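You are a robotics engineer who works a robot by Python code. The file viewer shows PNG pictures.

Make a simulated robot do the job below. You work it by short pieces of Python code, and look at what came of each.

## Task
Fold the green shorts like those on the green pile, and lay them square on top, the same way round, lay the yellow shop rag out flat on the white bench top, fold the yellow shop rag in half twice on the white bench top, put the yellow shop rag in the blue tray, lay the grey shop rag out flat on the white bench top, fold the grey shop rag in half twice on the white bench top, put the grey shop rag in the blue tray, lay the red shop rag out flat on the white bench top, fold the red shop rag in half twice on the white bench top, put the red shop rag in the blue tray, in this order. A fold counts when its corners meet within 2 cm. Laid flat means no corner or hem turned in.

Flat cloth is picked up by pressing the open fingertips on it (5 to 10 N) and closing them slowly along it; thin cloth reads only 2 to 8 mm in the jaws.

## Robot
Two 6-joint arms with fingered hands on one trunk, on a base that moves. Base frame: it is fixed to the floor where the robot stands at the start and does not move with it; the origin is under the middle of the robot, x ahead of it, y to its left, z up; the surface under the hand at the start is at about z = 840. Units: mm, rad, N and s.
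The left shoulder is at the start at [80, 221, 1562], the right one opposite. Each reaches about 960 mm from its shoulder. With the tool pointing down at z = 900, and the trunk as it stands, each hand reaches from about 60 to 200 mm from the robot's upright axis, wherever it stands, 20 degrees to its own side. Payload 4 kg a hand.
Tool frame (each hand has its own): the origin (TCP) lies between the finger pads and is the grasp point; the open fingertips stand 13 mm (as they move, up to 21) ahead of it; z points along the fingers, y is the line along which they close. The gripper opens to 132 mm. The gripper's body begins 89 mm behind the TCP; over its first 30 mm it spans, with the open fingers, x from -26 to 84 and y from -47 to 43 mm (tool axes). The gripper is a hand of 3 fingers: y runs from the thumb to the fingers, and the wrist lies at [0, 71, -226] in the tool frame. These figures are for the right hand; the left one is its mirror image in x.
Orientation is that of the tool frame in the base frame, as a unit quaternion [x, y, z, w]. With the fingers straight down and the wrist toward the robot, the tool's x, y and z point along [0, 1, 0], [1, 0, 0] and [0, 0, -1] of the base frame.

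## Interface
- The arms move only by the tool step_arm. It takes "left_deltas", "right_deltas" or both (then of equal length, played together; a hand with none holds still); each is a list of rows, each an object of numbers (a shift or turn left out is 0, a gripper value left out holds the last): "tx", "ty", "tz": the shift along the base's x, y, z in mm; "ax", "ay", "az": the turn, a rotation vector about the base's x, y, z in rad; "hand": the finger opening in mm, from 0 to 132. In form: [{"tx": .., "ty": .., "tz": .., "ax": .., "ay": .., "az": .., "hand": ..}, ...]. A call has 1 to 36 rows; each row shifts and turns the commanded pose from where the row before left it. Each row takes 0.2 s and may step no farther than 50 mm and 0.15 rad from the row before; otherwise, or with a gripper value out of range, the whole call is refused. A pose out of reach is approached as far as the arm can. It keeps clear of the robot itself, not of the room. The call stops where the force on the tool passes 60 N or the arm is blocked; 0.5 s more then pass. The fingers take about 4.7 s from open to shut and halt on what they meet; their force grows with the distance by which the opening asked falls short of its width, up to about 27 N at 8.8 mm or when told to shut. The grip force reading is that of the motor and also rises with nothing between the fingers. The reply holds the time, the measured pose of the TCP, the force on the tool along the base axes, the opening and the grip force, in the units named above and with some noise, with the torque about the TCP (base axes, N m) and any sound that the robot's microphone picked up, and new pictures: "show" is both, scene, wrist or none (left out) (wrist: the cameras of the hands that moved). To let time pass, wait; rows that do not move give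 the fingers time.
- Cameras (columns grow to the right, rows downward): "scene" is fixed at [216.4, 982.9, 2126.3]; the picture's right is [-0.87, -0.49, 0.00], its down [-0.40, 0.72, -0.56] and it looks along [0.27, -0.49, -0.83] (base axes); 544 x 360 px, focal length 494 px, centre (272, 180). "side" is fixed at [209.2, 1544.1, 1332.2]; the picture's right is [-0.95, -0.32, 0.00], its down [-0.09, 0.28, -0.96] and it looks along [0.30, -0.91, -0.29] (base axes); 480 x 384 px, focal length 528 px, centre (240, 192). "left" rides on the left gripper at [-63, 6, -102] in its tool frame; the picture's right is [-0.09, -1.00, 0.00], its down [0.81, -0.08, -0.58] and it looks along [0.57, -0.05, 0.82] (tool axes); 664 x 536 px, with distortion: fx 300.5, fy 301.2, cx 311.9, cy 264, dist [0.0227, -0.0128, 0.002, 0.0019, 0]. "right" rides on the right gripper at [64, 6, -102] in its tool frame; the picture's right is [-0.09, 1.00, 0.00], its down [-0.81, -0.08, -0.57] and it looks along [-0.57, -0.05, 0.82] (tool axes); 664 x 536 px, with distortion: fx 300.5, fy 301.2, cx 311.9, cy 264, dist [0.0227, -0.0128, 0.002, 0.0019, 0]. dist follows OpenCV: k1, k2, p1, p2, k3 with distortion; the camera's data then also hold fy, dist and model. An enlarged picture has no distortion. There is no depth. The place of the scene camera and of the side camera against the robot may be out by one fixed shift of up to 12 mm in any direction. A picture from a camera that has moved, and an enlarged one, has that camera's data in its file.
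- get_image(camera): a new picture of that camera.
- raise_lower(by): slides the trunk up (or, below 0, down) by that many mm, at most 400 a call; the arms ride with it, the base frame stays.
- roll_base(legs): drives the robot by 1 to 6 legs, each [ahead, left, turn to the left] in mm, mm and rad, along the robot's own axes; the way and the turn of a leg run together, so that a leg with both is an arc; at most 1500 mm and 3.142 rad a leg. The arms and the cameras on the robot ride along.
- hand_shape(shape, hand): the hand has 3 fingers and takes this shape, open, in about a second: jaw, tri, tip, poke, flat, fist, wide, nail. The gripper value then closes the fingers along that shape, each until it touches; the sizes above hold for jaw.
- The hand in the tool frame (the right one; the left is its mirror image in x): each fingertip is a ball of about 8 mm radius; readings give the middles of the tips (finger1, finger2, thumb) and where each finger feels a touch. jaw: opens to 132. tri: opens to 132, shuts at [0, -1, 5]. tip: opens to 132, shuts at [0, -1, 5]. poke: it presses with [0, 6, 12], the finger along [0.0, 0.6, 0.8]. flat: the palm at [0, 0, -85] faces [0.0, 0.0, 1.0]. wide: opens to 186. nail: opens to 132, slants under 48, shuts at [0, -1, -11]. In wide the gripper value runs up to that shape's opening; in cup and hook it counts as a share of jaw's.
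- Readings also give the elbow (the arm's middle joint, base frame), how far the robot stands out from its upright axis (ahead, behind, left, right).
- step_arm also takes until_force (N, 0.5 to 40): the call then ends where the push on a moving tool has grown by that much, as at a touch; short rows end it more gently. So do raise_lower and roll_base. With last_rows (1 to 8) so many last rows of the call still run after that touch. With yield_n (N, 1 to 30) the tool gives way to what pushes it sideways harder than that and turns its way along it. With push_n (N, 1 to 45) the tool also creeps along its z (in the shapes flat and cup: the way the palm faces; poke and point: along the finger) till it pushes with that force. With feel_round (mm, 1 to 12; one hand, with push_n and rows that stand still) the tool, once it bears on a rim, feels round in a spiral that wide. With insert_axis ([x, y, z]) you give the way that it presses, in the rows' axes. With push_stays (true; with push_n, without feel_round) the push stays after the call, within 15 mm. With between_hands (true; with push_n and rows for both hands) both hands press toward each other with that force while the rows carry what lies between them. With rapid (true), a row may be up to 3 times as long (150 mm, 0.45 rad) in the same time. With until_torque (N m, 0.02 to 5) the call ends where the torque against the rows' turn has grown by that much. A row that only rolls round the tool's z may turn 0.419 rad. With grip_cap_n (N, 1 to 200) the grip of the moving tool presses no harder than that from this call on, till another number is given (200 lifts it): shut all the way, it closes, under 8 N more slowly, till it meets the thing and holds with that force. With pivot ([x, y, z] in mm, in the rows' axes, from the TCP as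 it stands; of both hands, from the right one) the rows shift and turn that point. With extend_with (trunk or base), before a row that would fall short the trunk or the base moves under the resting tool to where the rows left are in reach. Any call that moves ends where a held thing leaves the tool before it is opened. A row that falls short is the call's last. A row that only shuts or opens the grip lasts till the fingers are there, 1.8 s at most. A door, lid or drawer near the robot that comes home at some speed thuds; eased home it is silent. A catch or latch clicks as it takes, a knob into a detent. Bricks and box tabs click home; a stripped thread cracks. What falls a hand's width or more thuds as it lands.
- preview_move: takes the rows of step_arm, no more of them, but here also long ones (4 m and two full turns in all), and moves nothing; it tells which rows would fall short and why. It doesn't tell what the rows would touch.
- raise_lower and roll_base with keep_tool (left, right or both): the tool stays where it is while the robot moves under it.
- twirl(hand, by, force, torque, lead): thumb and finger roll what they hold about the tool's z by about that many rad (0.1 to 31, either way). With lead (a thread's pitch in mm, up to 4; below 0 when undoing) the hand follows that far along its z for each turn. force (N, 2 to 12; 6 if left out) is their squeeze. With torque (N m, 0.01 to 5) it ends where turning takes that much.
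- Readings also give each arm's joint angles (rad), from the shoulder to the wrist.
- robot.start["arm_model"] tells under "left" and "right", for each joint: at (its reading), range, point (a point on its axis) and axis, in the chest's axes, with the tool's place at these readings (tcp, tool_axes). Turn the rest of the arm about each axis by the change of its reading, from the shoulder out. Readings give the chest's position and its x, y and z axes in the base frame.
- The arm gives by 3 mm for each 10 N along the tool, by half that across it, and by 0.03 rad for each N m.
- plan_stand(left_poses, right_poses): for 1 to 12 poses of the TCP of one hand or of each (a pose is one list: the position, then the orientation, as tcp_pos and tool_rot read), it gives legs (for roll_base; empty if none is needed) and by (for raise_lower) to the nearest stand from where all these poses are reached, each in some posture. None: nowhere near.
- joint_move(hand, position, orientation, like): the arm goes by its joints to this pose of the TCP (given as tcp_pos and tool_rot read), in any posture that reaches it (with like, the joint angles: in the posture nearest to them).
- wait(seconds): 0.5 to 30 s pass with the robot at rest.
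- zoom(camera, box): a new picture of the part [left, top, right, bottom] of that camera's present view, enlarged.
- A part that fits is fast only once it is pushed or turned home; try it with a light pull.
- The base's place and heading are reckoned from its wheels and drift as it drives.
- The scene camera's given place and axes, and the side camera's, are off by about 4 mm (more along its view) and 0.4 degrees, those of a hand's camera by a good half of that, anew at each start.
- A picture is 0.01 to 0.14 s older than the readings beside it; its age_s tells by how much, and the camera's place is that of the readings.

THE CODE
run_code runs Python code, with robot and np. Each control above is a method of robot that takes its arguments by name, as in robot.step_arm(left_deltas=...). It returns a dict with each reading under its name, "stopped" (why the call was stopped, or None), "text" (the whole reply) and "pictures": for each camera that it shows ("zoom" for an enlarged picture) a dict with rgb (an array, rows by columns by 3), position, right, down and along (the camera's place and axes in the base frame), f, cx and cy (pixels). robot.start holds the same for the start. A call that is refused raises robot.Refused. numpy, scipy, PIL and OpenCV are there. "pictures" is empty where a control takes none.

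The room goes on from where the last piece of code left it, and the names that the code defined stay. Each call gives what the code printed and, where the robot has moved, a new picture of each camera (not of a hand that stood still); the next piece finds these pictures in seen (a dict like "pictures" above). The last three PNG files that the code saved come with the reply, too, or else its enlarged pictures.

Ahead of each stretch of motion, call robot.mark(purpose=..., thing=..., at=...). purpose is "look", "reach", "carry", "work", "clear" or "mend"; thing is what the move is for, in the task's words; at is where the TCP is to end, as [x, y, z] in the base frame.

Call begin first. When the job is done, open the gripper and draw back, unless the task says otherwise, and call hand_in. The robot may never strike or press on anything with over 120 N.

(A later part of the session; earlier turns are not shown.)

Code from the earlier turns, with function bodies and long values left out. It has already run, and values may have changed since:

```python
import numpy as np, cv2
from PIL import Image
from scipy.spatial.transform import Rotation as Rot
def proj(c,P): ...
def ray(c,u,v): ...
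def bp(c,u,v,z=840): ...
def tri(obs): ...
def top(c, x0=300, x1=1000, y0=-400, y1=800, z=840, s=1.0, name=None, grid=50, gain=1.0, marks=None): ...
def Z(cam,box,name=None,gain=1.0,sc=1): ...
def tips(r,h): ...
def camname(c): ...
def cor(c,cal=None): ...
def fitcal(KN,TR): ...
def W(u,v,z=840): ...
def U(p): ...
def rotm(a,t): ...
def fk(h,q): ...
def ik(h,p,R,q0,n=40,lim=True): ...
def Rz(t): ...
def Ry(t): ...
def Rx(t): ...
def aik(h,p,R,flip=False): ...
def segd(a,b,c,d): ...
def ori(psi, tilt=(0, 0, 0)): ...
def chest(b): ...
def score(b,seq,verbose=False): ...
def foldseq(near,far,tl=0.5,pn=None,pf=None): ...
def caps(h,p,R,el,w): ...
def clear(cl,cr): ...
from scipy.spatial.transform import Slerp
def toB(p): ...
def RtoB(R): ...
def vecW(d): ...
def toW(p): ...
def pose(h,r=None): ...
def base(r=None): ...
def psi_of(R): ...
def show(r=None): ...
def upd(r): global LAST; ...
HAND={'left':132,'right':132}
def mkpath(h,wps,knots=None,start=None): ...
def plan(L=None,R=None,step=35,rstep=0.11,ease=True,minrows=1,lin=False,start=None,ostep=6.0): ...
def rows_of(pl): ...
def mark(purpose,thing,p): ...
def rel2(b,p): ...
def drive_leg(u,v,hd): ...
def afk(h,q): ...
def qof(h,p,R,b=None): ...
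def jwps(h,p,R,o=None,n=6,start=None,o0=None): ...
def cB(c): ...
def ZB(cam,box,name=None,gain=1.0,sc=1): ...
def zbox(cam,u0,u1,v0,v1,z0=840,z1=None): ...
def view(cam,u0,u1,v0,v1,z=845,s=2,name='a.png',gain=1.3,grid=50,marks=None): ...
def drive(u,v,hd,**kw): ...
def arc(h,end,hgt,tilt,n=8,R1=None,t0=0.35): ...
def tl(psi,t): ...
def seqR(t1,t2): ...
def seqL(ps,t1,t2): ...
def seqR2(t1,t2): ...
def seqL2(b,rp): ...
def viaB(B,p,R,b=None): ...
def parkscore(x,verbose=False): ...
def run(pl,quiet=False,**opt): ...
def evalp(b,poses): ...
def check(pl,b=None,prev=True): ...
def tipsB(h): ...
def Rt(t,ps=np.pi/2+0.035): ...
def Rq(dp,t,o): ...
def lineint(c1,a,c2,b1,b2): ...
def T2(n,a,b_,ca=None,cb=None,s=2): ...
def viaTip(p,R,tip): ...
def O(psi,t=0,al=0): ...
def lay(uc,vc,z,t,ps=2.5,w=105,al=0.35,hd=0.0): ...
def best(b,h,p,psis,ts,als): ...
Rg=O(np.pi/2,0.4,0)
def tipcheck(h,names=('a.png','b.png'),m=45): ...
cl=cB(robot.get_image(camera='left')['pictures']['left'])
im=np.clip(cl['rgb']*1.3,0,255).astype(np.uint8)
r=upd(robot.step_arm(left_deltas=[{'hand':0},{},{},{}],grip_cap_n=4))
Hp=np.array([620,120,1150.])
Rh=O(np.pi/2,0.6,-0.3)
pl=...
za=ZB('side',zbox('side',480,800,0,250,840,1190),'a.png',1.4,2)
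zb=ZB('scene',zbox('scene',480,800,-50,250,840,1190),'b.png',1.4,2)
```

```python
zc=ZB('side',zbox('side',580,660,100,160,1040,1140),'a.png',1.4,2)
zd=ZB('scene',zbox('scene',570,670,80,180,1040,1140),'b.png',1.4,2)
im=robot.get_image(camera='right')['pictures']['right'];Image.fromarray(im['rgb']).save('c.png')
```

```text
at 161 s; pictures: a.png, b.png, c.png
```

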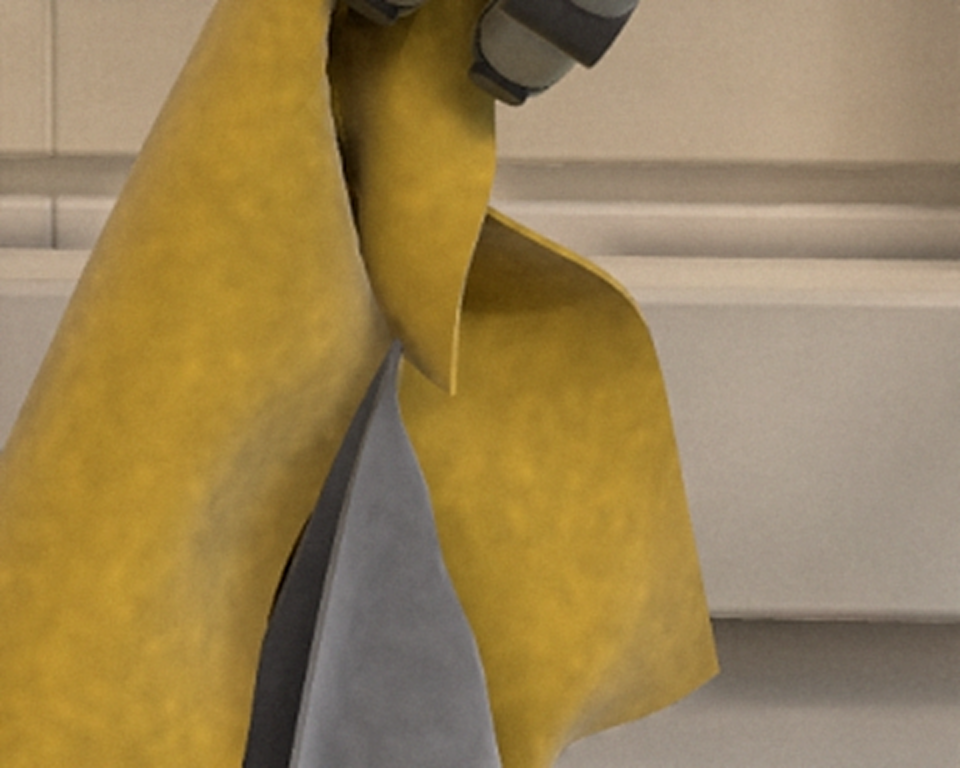

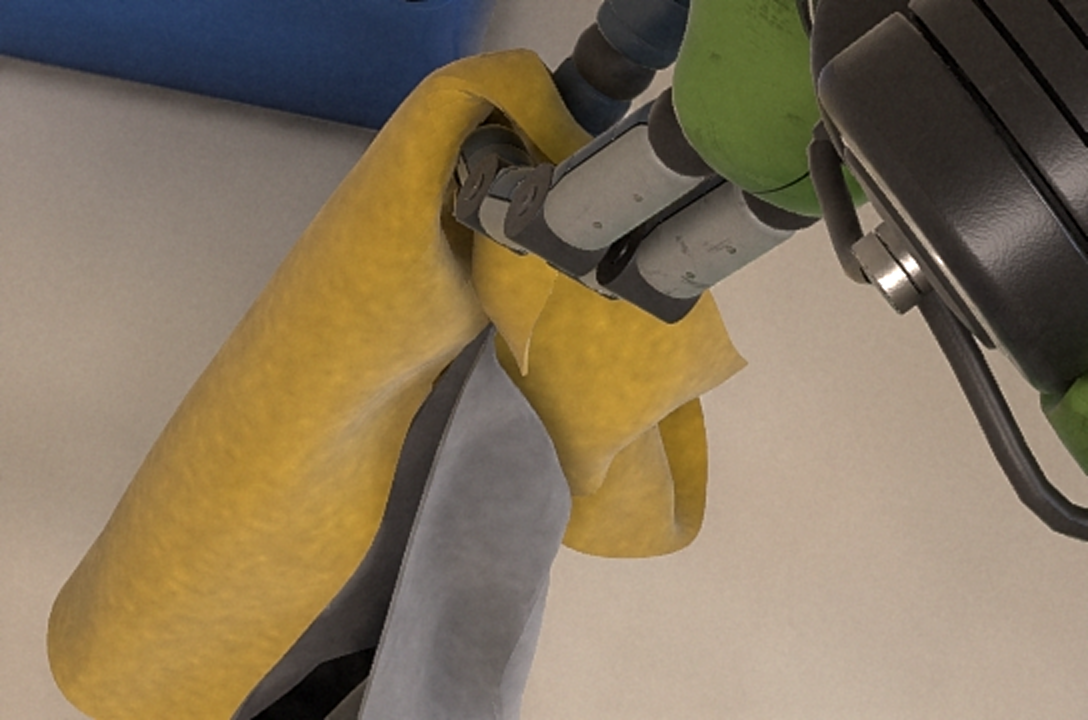

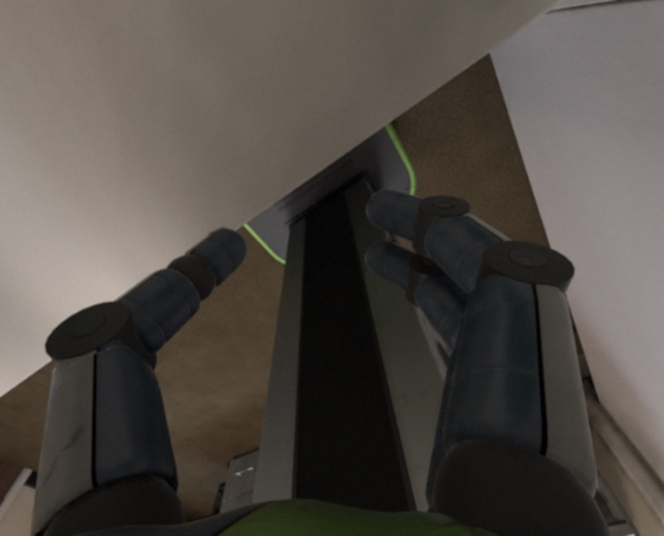

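```python
T2('snag',(400,342),(492,325),zc,zd)
T2('A',(454,393),(526,374),zc,zd)
T2('D',(718,671),(747,363),zc,zd)
T2('W',(379,513),(459,487),za,zb)
T2('Wfold',(303,470),(411,445),za,zb)
T2('Cfold',(568,472),(622,402),za,zb)
T2('greyBL',(270,693),(387,553),za,zb)
T2('greyBR',(445,695),(499,600),za,zb)
T2('greymid',(528,338),(584,388),za,zb)
print(robot.start.keys())
print(robot.start['text'][:1500])
ze=ZB('side',zbox('side',540,660,60,140,940,1120),'a.png',1.4,2)
zf=ZB('scene',zbox('scene',540,660,40,140,940,1120),'b.png',1.4,2)
```

```text
snag [ 632.6  125.1 1094.9] [0.2, 0.2]
A [ 623.7  131.6 1088.4] [0.3, 0.3]
D [ 582.8   75.6 1034.3] [0.2, 0.2]
W [693.8 165.6 941.2] [0.8, 0.8]
Wfold [734.6 150.4 959.3] [0.5, 0.5]
Cfold [595.8  59.3 935.8] [1.9, 1.9]
greyBL [751.6 175.4 841.2] [0.4, 0.4]
greyBR [655.9 200.5 852.6] [0.6, 0.6]
greymid [ 616.   117.8 1026.4] [0.8, 0.8]
dict_keys(['stopped', 'text', 'time', 'left_tcp_pos', 'left_tool_rot', 'left_wrist_force', 'left_torque', 'left_opening', 'left_gripper_force', 'left_shape', 'left_fingertips', 'left_joint angles', 'left_elbow', 'right_tcp_pos', 'right_tool_rot', 'right_wrist_force', 'right_torque', 'right_opening', 'right_gripper_force', 'right_shape', 'right_fingertips', 'right_joint angles', 'right_elbow', 'trunk travel left (down, up)', 'robot x, y, heading', 'stands out', 'chest position', 'chest axes', 'pictures', 'arm_model'])
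time: 0.0
left_tcp_pos: [728.5, 221.4, 1031.3]
left_tool_rot: [0.685, 0.685, 0.174, 0.175]
left_wrist_force: [0.0, 0.0, 0.0]
left_torque: [0.0, 0.0, 0.0]
left_opening: 131.8
left_gripper_force: 0.1
left_shape: jaw
left_fingertips: [[-12.2, 74.3, 4.9], [12.3, 73.7, 5.3], [0.4, -75.2, 4.1]]
left_joint angles: [0.0, 0.641, 0.0, 0.988, 0.0, -1.824, 0.0]
left_elbow: [335.0, 221.0, 1284.0]
right_tcp_pos: [565.8, 40.4, 985.4]
right_tool_rot: [0.707, 0.707, -0.001, -0.001]
right_wrist_force: [0.0, 0.0, 0.0]
right_torque: [0.0, 0.0, 0.0]
right_opening: 131.8
right_gripper_force: 0.0
right_shape: jaw
right_fingertips: [[11.7, 73.4, 5.2], [-12.1, 73.9, 4.6], [-0.5, -75.1, 2.9]]
right_joint angles: [-0.44, 0.742, 0.0, 0.651, 0.311, -2.021, 0.485]
right_elbow: [334.0, -101.0, 1311.0]
trunk travel left (down, up): [-815.0, 25.0]
robot x, y, heading: [3.5, -2.0, -0.006]
stands out: [810.0, 290.0, 290.0, 320.0]
chest position: [5.5, 1.2, 1562.0]
chest axes: [[1.0, 0.0, -0.0035], [0.0, 1.0, -0.0008], [0.0035, 0.0008, 1.0]]
at 161 s; pictures: a.png, b.png
```

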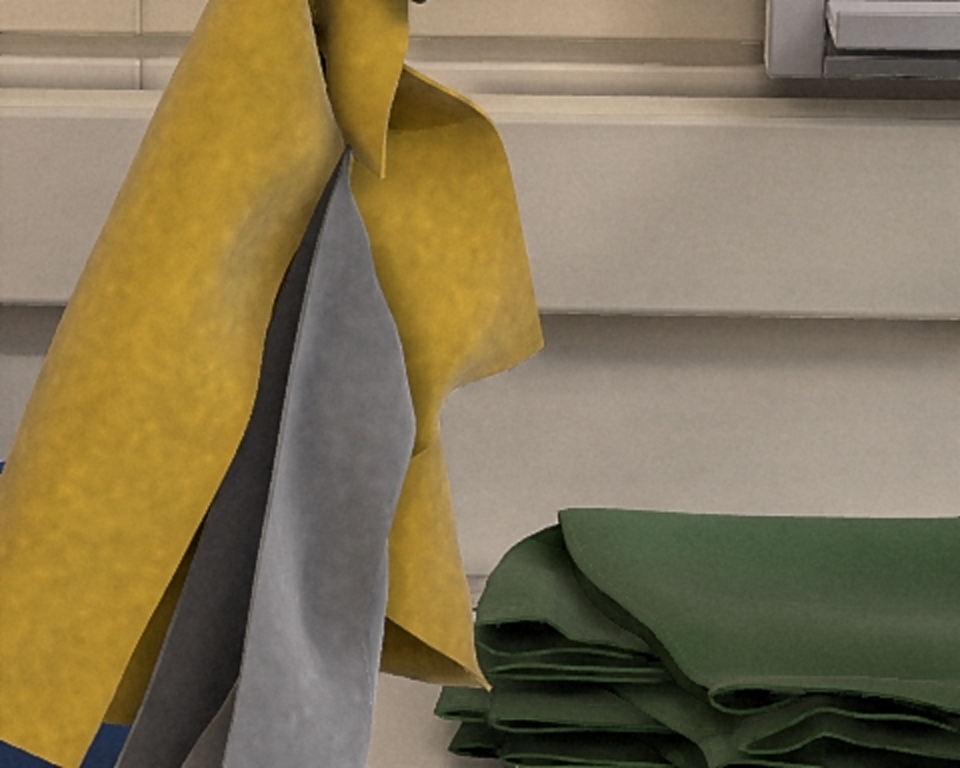

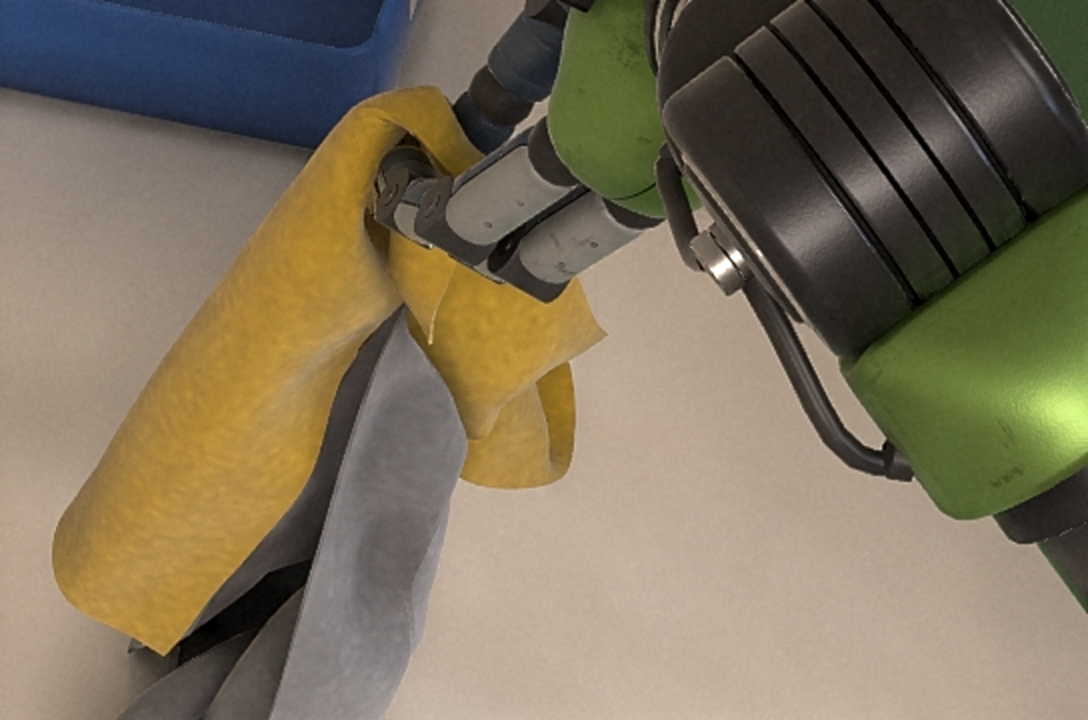

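```python
def epi(ca,pa,cb,zs):
    # where a point of picture a (x2 pixels) may lie in picture b (x2 pixels)
    d=ray(ca,pa[0]/2,pa[1]/2);out=[]
    for v in zs:
        t=(v-ca['position'][1])/d[1];P=ca['position']+t*d;out.append((P.round().tolist(),(proj(cb,P)*2).round().tolist()))
    return out
zg1=ZB('side',zbox('side',600,760,100,200,840,1040),'a.png',1.6,2)
zg2=ZB('scene',zbox('scene',600,760,80,220,840,1040),'b.png',1.6,2)
```

```text
at 161 s; pictures: a.png, b.png
```

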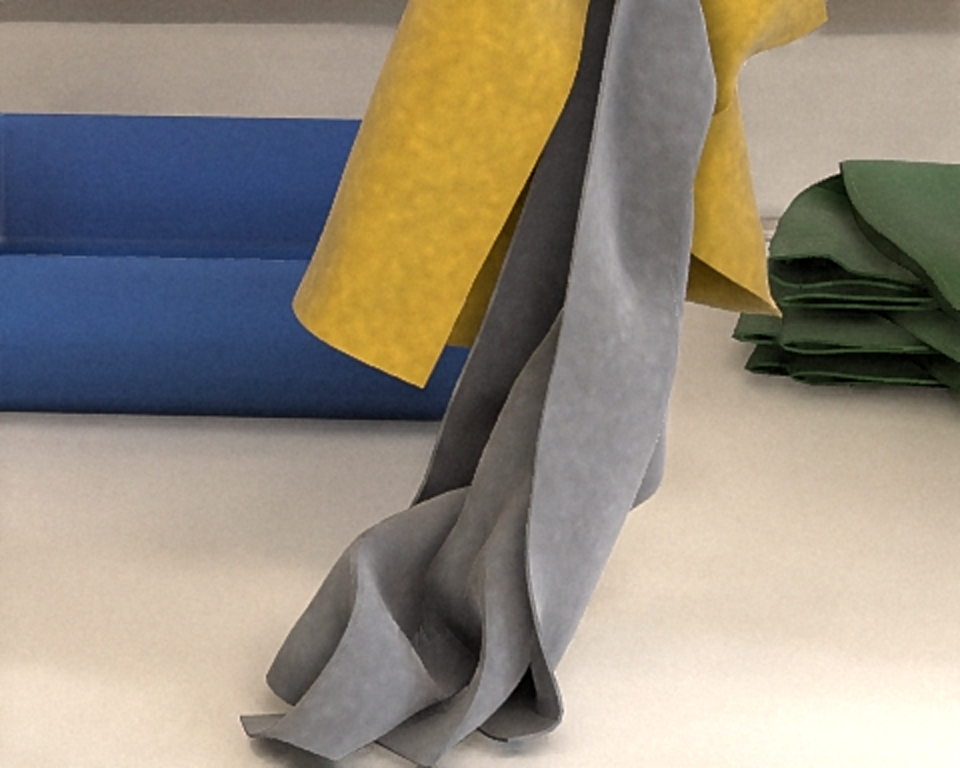

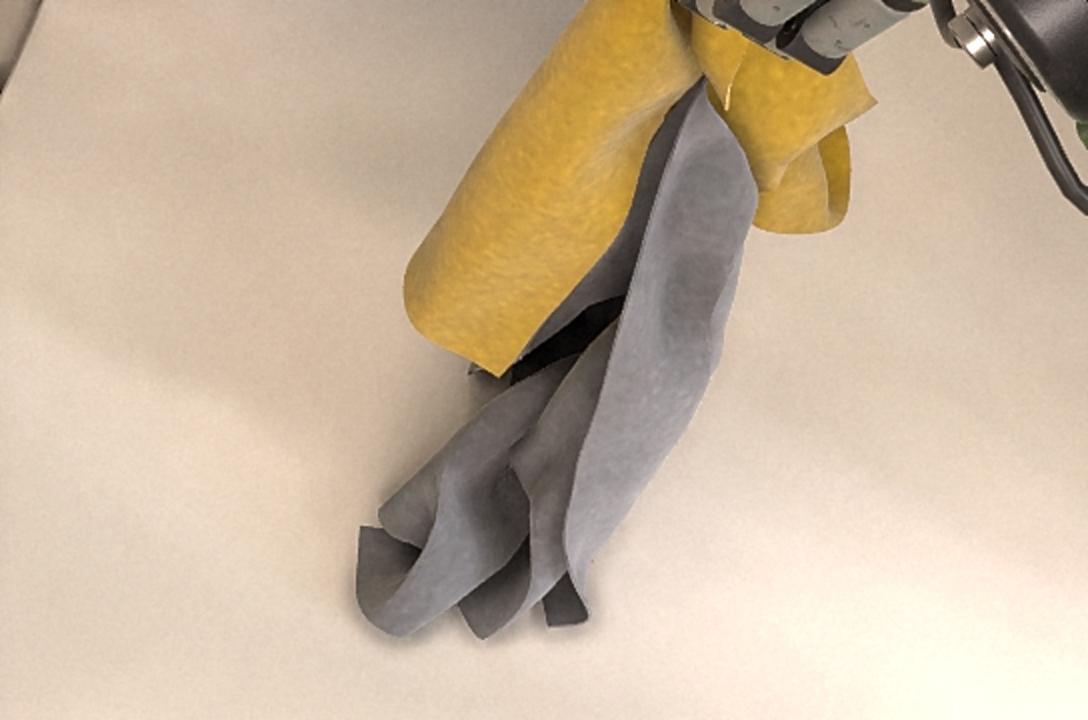

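```python
def curve(ca,A,cb,B,s=2,pr=True):
    A=np.array(A,float)/s;B=np.array(B,float)/s;out=[]
    rb=np.array([ray(cb,*q) for q in B]);bl=cb['position']-ca['position']
    for a in A:
        n=np.cross(bl,ray(ca,*a));n/=np.linalg.norm(n);d=rb@n;sol=[]
        for i in range(len(B)-1):
            lo,hi=(-0.3 if i==0 else 0),(1.3 if i==len(B)-2 else 1)
            t=d[i]/(d[i]-d[i+1]) if d[i]!=d[i+1] else 9
            if lo<=t<hi:
                q=B[i]+t*(B[i+1]-B[i]);sol.append(tri([(ca,*a),(cb,*q)])[0])
        out.append(sol)
        if pr: print((a*s).tolist(),[x.tolist() for x in sol])
    return out
print('D-A');e1=curve(zc,[(718,671),(705,600),(690,530),(675,450)],zd,[(747,363),(730,332),(712,297)])
print('D-C');e2=curve(ze,[(542,347),(520,361),(495,374),(455,388),(441,410),(425,450)],zf,[(606,333),(570,353),(540,372),(510,396),(495,418),(483,437)])
zh1=ZB('side',zbox('side',575,630,70,90,1000,1090),'a.png',1.4,2)
zh2=ZB('scene',zbox('scene',575,630,50,110,1000,1090),'b.png',1.4,2)
```

```text
D-A
[718.0, 671.0] [[583.0, 75.0, 1034.2]]
[705.0, 600.0] [[585.3, 79.2, 1046.4]]
[690.0, 530.0] [[588.0, 82.5, 1058.2]]
[675.0, 450.0] [[590.6, 86.7, 1071.7]]
D-C
[542.0, 347.0] [[583.3, 75.2, 1033.8]]
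[520.0, 361.0] [[588.9, 78.9, 1030.8]]
[495.0, 374.0] [[595.3, 84.6, 1028.5]]
[455.0, 388.0] [[605.5, 99.2, 1027.8]]
[441.0, 410.0] [[608.9, 104.8, 1023.3]]
[425.0, 450.0] [[612.8, 107.9, 1013.4]]
at 161 s; pictures: a.png, b.png
```

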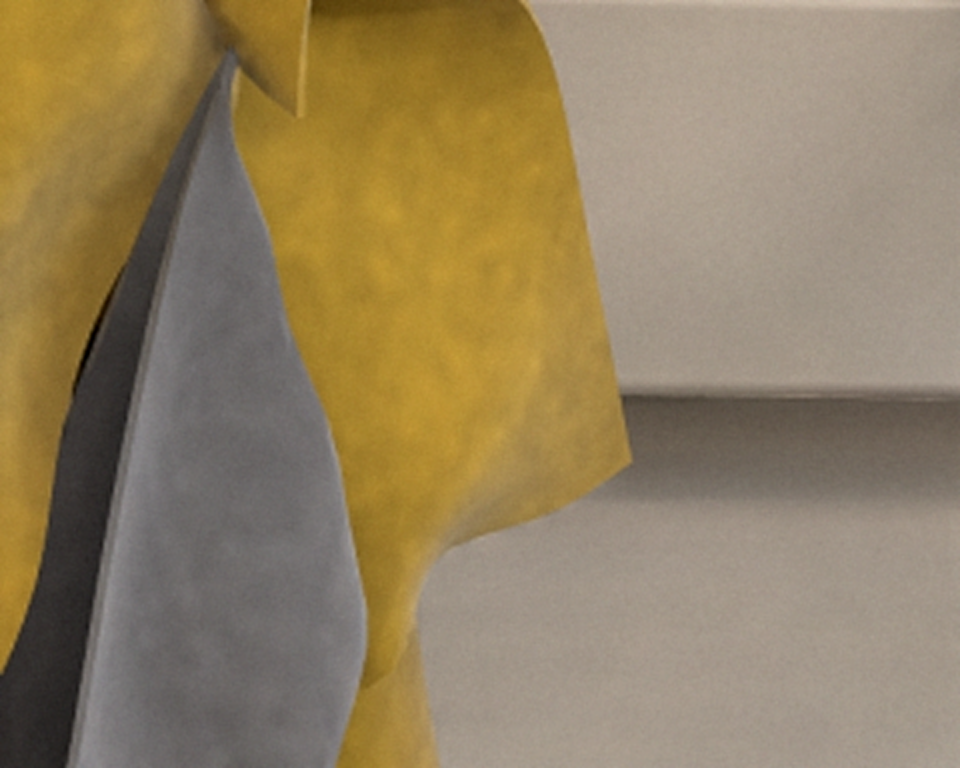

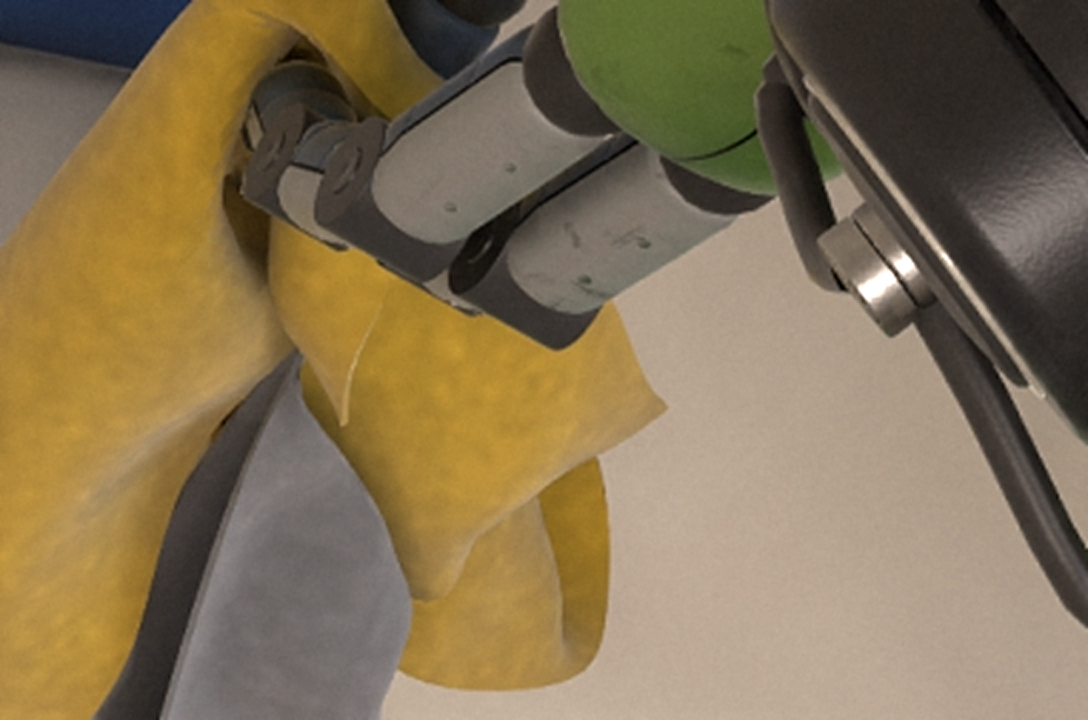

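```python
def unit(x): x=np.array(x,float);return x/np.linalg.norm(x)
def Ryz(y,z):
    z=unit(z);y=unit(np.array(y,float)-z*np.dot(y,z));return np.stack([np.cross(y,z),y,z],1)
D=np.array([583,75.3,1034.2]);eA=unit([5,7.5,24]);eC=unit([0.72,0.64,-0.26]);n=unit(np.cross(eA,eC));print(n,eA@eC)
eC=unit(np.cross(n,eA))
for sg in (1,-1):
  for a in (-0.3,0,0.25,0.5):
    z=eC*np.cos(a)+eA*np.sin(a);R_=Ryz(sg*n,z);p=D+17*eA+17*eC-4.5*z
    o,cl=evalp(base(),{'left':pose('left'),'right':(p,R_)})
    print(sg,a,z.round(2),o['right'][0].round(2),round(o['right'][1],2),round(cl))
```

```text
[-0.67911472  0.72894    -0.08631152] 0.08443956936870396
1 -0.3 [ 0.62  0.5  -0.6 ] [-0.63 -0.53  2.16 -0.93 -0.85 -1.02] 0.4 55
1 0 [ 0.71  0.62 -0.34] [-0.57 -0.59  2.02 -1.41 -0.56 -0.36] 0.55 63
1 0.25 [ 0.73  0.67 -0.1 ] [-0.52 -0.57  1.84 -2.07 -0.55  0.45] 0.58 67
1 0.5 [0.71 0.68 0.15] [-0.49 -0.49  1.61 -2.49 -0.75  1.01] 0.37 70
-1 -0.3 [ 0.62  0.5  -0.6 ] [-0.03 -0.36  2.09  1.02 -1.59  0.56] 0.37 27
-1 0 [ 0.71  0.62 -0.34] [ 0.08 -0.41  1.95  1.25 -1.53  0.14] 0.25 62
-1 0.25 [ 0.73  0.67 -0.1 ] [ 0.14 -0.39  1.77  1.44 -1.56 -0.19] 0.24 67
-1 0.5 [0.71 0.68 0.15] [ 0.15 -0.32  1.54  1.62 -1.62 -0.51] 0.35 70
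at 161 s; pictures: none, as the robot has not moved
```

```python
def Rlay(h,t,a,hd=0.0):
    # thumb underneath; fingers point ahead, t from the vertical, turned inward by a within the cloth's plane
    s=-1 if h=='left' else 1
    R_=O(0,t,0);return Rz(hd)@R_@Rot.from_rotvec([0,s*a,0]).as_matrix()
def lay0(uc,vc,z,t,a,w=105,hd=0.0):
    d=Rz(hd)@np.array([0,w,0]);c=np.array([uc,vc,z],float)
    return {'left':(c+d,Rlay('left',t,a,hd)),'right':(c-d,Rlay('right',t,a,hd))}
print(Rlay('right',0.8,0.3).round(2))
b=base()
for (uu,zz) in [(600,1110),(700,1110),(780,1100),(650,1050),(560,980),(500,920),(450,872),(410,872)]:
    print(uu,zz,[[round(float(score(b,[lay0(uu,135,zz,t,a)])),2) for t in (0.6,0.8,1.0,1.2,1.4)] for a in (0.0,0.3)])
score(b,[lay0(780,135,1100,1.0,0.2),lay0(450,135,872,0.8,0.2)],True)
```

```text
[[-0.21  0.7   0.69]
 [ 0.96  0.    0.3 ]
 [ 0.21  0.72 -0.67]]
600 1110 [[-0.3, -0.05, 0.16, 0.18, 0.18], [-0.24, 0.02, 0.14, 0.17, 0.23]]
700 1110 [[-0.27, -0.05, 0.18, 0.18, 0.18], [-0.22, -0.0, 0.26, 0.36, 0.4]]
780 1100 [[-0.17, 0.03, 0.18, 0.18, 0.18], [-0.14, 0.06, 0.3, 0.52, 0.52]]
650 1050 [[-0.11, 0.13, 0.18, 0.18, 0.18], [-0.06, 0.19, 0.39, 0.42, 0.48]]
560 980 [[0.13, 0.18, 0.18, 0.18, 0.18], [0.19, 0.42, 0.44, 0.5, 0.48]]
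500 920 [[0.18, 0.18, 0.18, 0.18, 0.18], [0.43, 0.52, 0.46, 0.43, 0.44]]
450 872 [[0.18, 0.18, 0.18, 0.18, 0.16], [0.52, 0.46, 0.42, 0.43, 0.18]]
410 872 [[0.18, 0.18, 0.18, 0.04, -0.15], [0.45, 0.38, 0.37, -0.1, -0.46]]
{'left': ([-0.19, 0.05, 1.96, 0.1, -1.7, 0.06], np.float64(0.3), 1164), 'right': ([-0.18, 0.05, 1.97, 0.1, -1.71, 0.06], np.float64(0.3), 1163)} 81
{'left': ([-0.7, -0.67, 1.93, 0.07, -1.09, 0.53], np.float64(0.48), 1218), 'right': ([-0.69, -0.67, 1.93, 0.07, -1.09, 0.52], np.float64(0.48), 1218)} 81
at 161 s; pictures: none, as the robot has not moved
```

```python
a=0.08;z=eC*np.cos(a)+eA*np.sin(a);Rc1=Ryz(-n,z);Gc=D+17*eA+18*eC-4.5*z
pre=Gc-55*z
mark('reach','yellow shop rag',Gc)
pl=plan(R=jwps('right',pre,Rc1,38,n=6),step=40,rstep=0.13)
print(pl['right'][0].round())
if check(pl): run(pl)
def handview(h,pts=(),name='c.png',k=1.6,gain=1.4):
    c=cB(robot.get_image(camera=h)['pictures'][h])
    im=np.clip(cv2.resize(c['rgb'],None,fx=k,fy=k,interpolation=cv2.INTER_CUBIC)*gain,0,255).astype(np.uint8)
    for p_ in pts:
        q=proj(c,np.array(p_,float))*k;cv2.drawMarker(im,(int(q[0]),int(q[1])),(255,0,255),cv2.MARKER_CROSS,9,1)
    Image.fromarray(im).save(name);return c
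cr=handview('right',[D,Gc+4.5*z,D+30*eA,D+30*eC])
```

```text
[[ 356.    6.  931.]
 [ 360.    7.  930.]
 [ 369.    7.  927.]
 [ 382.    9.  925.]
 [ 398.   14.  925.]
 [ 413.   19.  926.]
 [ 430.   25.  929.]
 [ 446.   32.  935.]
 [ 462.   37.  942.]
 [ 478.   43.  952.]
 [ 493.   48.  963.]
 [ 507.   52.  976.]
 [ 520.   55.  990.]
 [ 531.   56. 1006.]
 [ 541.   56. 1022.]
 [ 549.   55. 1040.]
 [ 554.   54. 1053.]
 [ 556.   53. 1060.]]
rows 17 margin(row,joint) {'right': (-0.01, 17, 4)} clear (82, 17)
right hand would fall short: row 15, 16, 17 (row 15: the arm would meet the robot's body; short by 19.0 mm and 0.122 rad; the last pose is in reach with the trunk moved by 50.0 mm; with extend_with the robot looks for a place from which the rows are in reach)
at 161 s; pictures: scene, side, c.png
```

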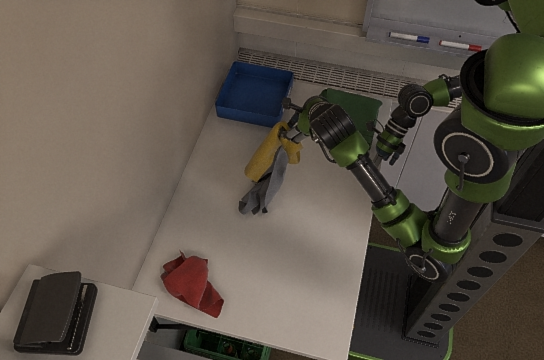

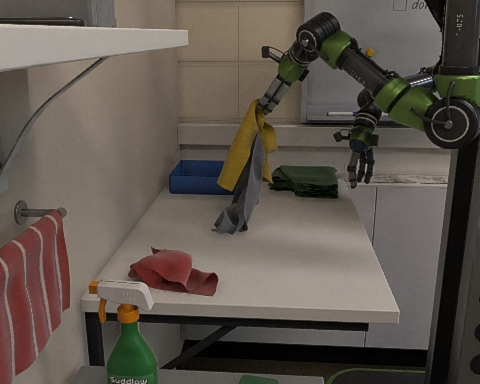

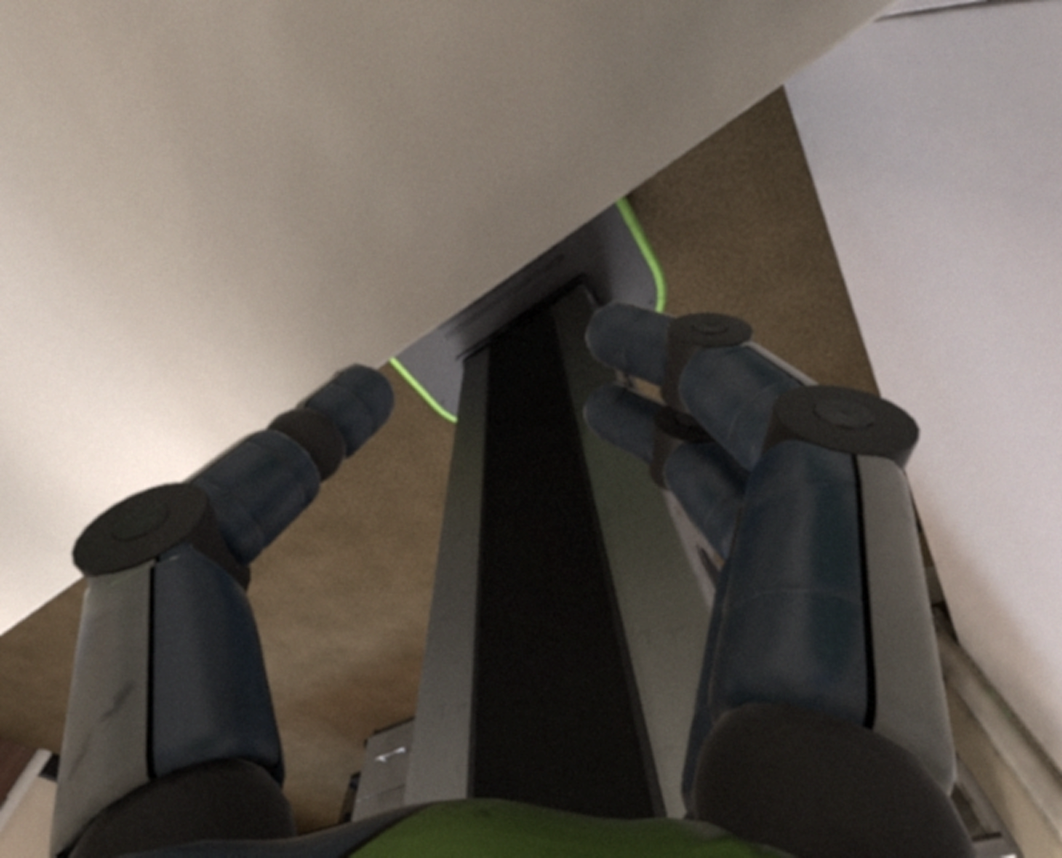

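```python
for a in (0.08,-0.1):
  for yaw in (0,-0.15,-0.3,-0.4):
    z=eC*np.cos(a)+eA*np.sin(a);Rc1=Rz(yaw)@Ryz(-n,z);z=Rc1[:,2];Gc=D+17*eA+18*eC-4.5*z
    res=[]
    for d in (0,45):
        o,cl=evalp(base(),{'left':pose('left'),'right':(Gc-d*z,Rc1)});res.append((round(float(o['right'][1]),2),round(cl)))
    print(a,yaw,res,o['right'][0].round(2))
```

```text
0.08 0 [(0.24, 64), (0.04, 78)] [ 0.26 -0.48  1.98  1.3  -1.69  0.  ]
0.08 -0.15 [(0.25, 64), (0.07, 76)] [ 0.16 -0.58  2.03  1.32 -1.44  0.02]
0.08 -0.3 [(0.39, 64), (0.29, 75)] [-0.02 -0.66  2.07  1.36 -1.1   0.05]
0.08 -0.4 [(0.53, 63), (0.46, 74)] [-0.21 -0.7   2.08  1.39 -0.82  0.1 ]
-0.1 0 [(0.29, 50), (0.11, 68)] [ 0.18 -0.48  2.11  1.18 -1.67  0.26]
-0.1 -0.15 [(0.3, 48), (0.17, 67)] [ 0.08 -0.57  2.16  1.17 -1.42  0.32]
-0.1 -0.3 [(0.43, 44), (0.37, 65)] [-0.1  -0.64  2.2   1.13 -1.11  0.42]
-0.1 -0.4 [(0.47, 42), (0.36, 64)] [-0.26 -0.68  2.21  1.08 -0.87  0.54]
at 161 s; pictures: none, as the robot has not moved
```

```python
a=0.03;z0=eC*np.cos(a)+eA*np.sin(a);Rc1=Rz(-0.28)@Ryz(-n,z0);z=Rc1[:,2];Gc=D+17*eA+18*eC-4.5*z
pre=Gc-48*z
mark('reach','yellow shop rag',Gc)
pl=plan(R=jwps('right',pre,Rc1,38,n=6),step=40,rstep=0.13)
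if check(pl):
    run(pl)
    cr=handview('right',[D,Gc+4.5*z,D+30*eA,D+30*eC])
```

```text
rows 15 margin(row,joint) {'right': (0.26, 15, 2)} clear (74, 15)
every row is in reach
t 164.4 stopped None base [ 181.29  137.08    0.   1535.2 ]
left [ 619.6  120.5 1150.3] psi 1.52 z [ 0.54 -0.17 -0.82] F [ 0.2  2.4 -7.2] open 0.0 grip 4.0 q [-0.5  -0.18  2.36  0.53 -1.29  1.95]
right [ 554.4   70.1 1060.6] psi -1.1 z [ 0.86  0.4  -0.31] F [-1.5 -2.6  0.1] open 37.7 grip 0.1 q [ 0.   -0.67  2.12  1.3  -1.16  0.13]
  | right joints allow a turn about the tool's z of: [1.396, -4.538]
at 164 s; pictures: scene, right, side, c.png
```

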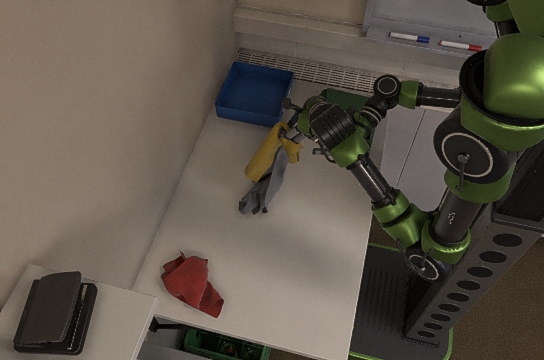

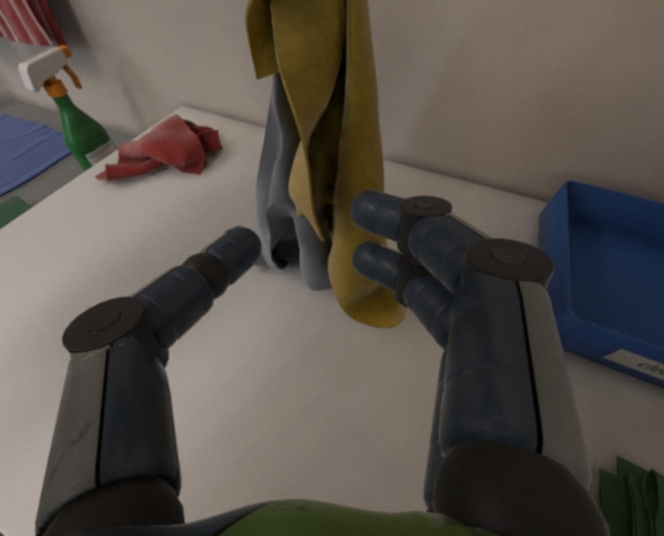

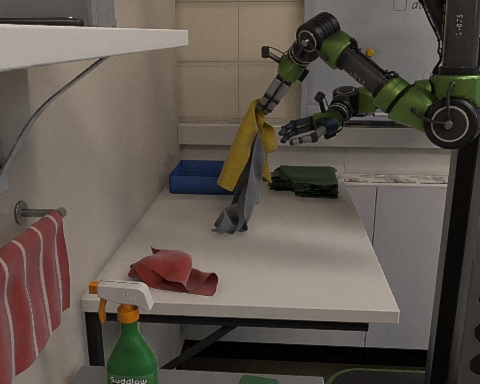

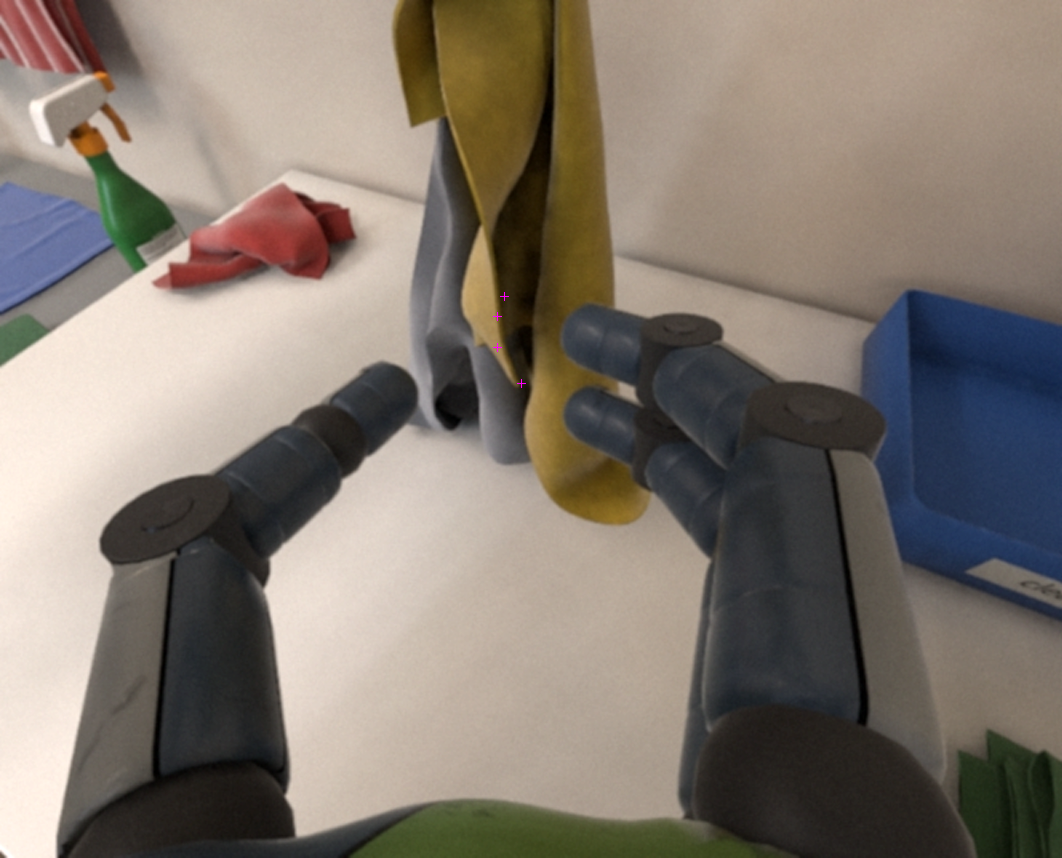

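```python
Gc2=Gc-1.5*z-2*Rc1[:,1]
pl=plan(R=[(Gc2-22*z+2*Rc1[:,1],Rc1,24),(Gc2,Rc1,18)],step=18)
run(pl,quiet=True)
r=upd(robot.step_arm(right_deltas=[{'hand':0},{},{}],grip_cap_n=8));HAND['right']=0;show();print(r['right_fingertips'])
cr=handview('right',[])
za=ZB('side',zbox('side',560,660,70,130,990,1160),'a.png',1.4,2)
```

```text
t 168.8 stopped None base [ 181.38  137.06    0.   1535.2 ]
left [ 619.6  120.3 1150.3] psi 1.52 z [ 0.54 -0.17 -0.82] F [ 0.1  1.3 -6.5] open 0.0 grip 4.0 q [-0.5  -0.18  2.36  0.53 -1.29  1.95]
right [ 593.5   89.7 1045.8] psi -1.1 z [ 0.86  0.4  -0.31] F [-1.6 -3.  -0.7] open 0.0 grip 8.3 q [-0.11 -0.55  2.02  1.29 -1.05  0.19]
  | right joints allow a turn about the tool's z of: [1.396, -4.538]
[[11.8, 5.9, 6.3], [-12.4, 6.4, 6.5], [0.8, -6.4, 4.5]]
at 169 s; pictures: scene, right, side, c.png, a.png
```

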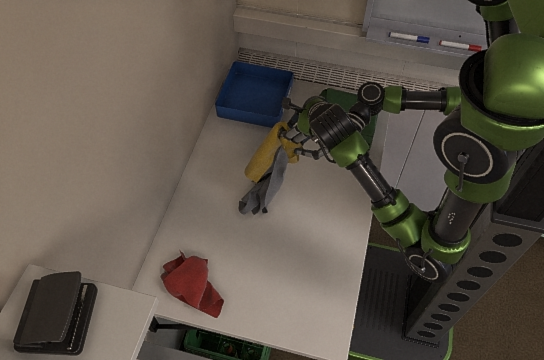

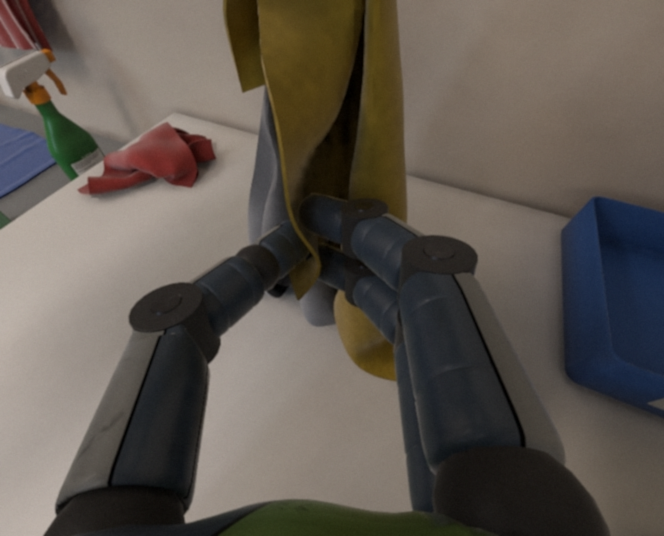

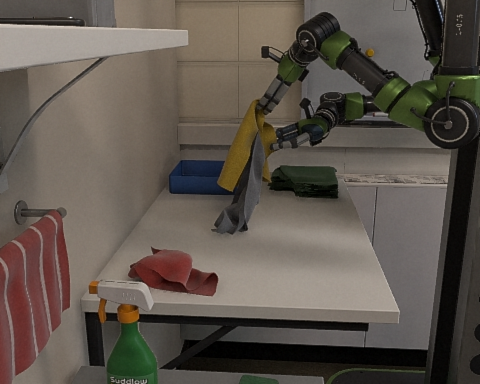

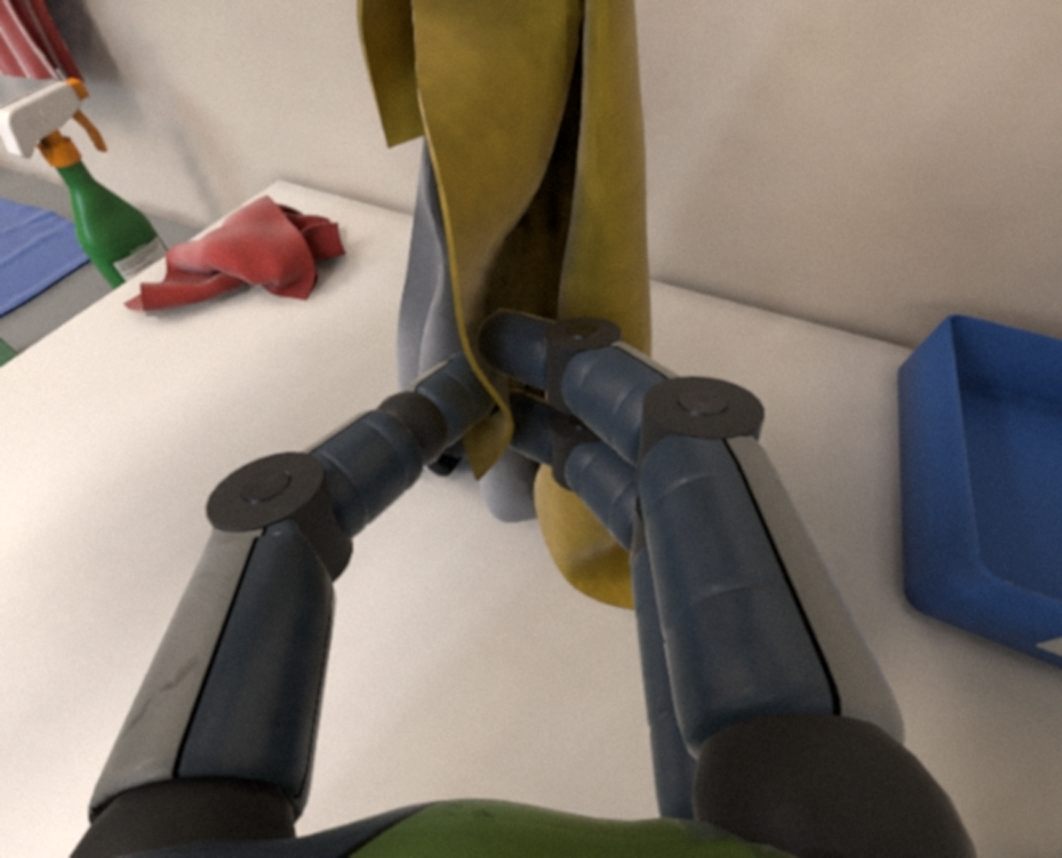

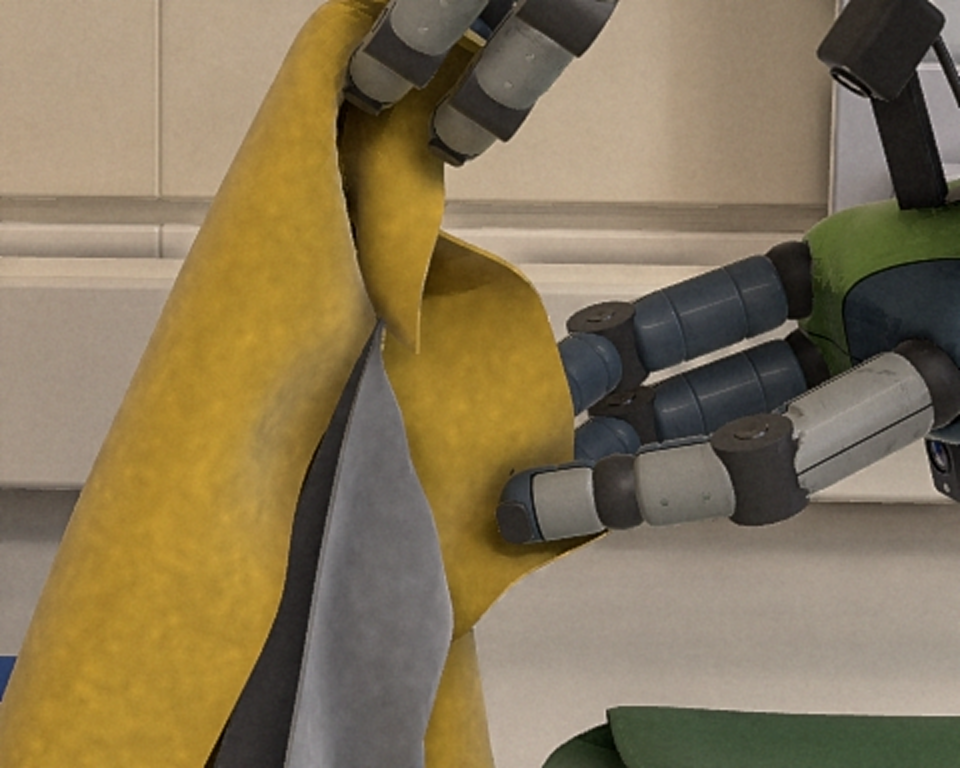

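```python
Rh=pose('left')[1]
pR=np.array([660,50,1150.]);RR_=Rlay('right',1.25,0.3)
pL=np.array([640,300,1060.]);RL_=O(1.2,0.6,-0.3)
mark('clear','yellow shop rag',pL)
pl1=plan(L=[(np.array([640,148,1130.]),Rh,0),(np.array([652,165,1108.]),Rh,0)],step=25)
st={'left':(np.array([652,165,1108.]),Rh)}
check(pl1)
run(pl1,quiet=True)
r=upd(robot.step_arm(left_deltas=[{'hand':34}]));HAND['left']=34
p0,R0r=pose('right');sl=Slerp([0,1],Rot.from_matrix([R0r,RR_]))
pl=plan(L=[(np.array([625,195,1135.]),Rh,45),(np.array([625,260,1110.]),O(1.4,0.6,-0.3),55),(pL,RL_,60)],
        R=[(p0+[2,-4,8],R0r,None),(p0+(pR-p0)*0.45,sl(0.4).as_matrix(),None),(pR,RR_,None)],step=30,rstep=0.13)
if check(pl): run(pl)
za=ZB('side',zbox('side',540,820,0,250,840,1170),'a.png',1.4,2)
zb=ZB('scene',zbox('scene',540,820,-50,270,840,1170),'b.png',1.4,2)
```

```text
rows 5 margin(row,joint) {'left': (0.22, 0, 2)} clear (61, 0)
every row is in reach
rows 15 margin(row,joint) {'left': (0.2, 4, 2), 'right': (0.19, 15, 2)} clear (66, 0)
every row is in reach
t 175.0 stopped None base [ 181.77  137.37    0.   1535.2 ]
left [ 640.5  299.9 1060.3] psi 1.21 z [ 0.54 -0.17 -0.83] F [-0.3  1.2 -4.4] open 59.3 grip 0.2 q [ 0.16 -0.22  2.17  0.86 -1.75  1.06]
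right [ 660.4   50.  1149.5] psi 0.01 z [ 0.91  0.29 -0.31] F [ 1.2 -1.9 -0.6] open 0.0 grip 7.3 q [-0.3  -0.36  2.38  0.06 -1.46  0.06]
  | left joints allow a turn about the tool's z of: [0.524, -1.571]
  | right joints allow a turn about the tool's z of: [2.793, -3.142]
at 176 s; pictures: scene, right, left, side, a.png, b.png
```

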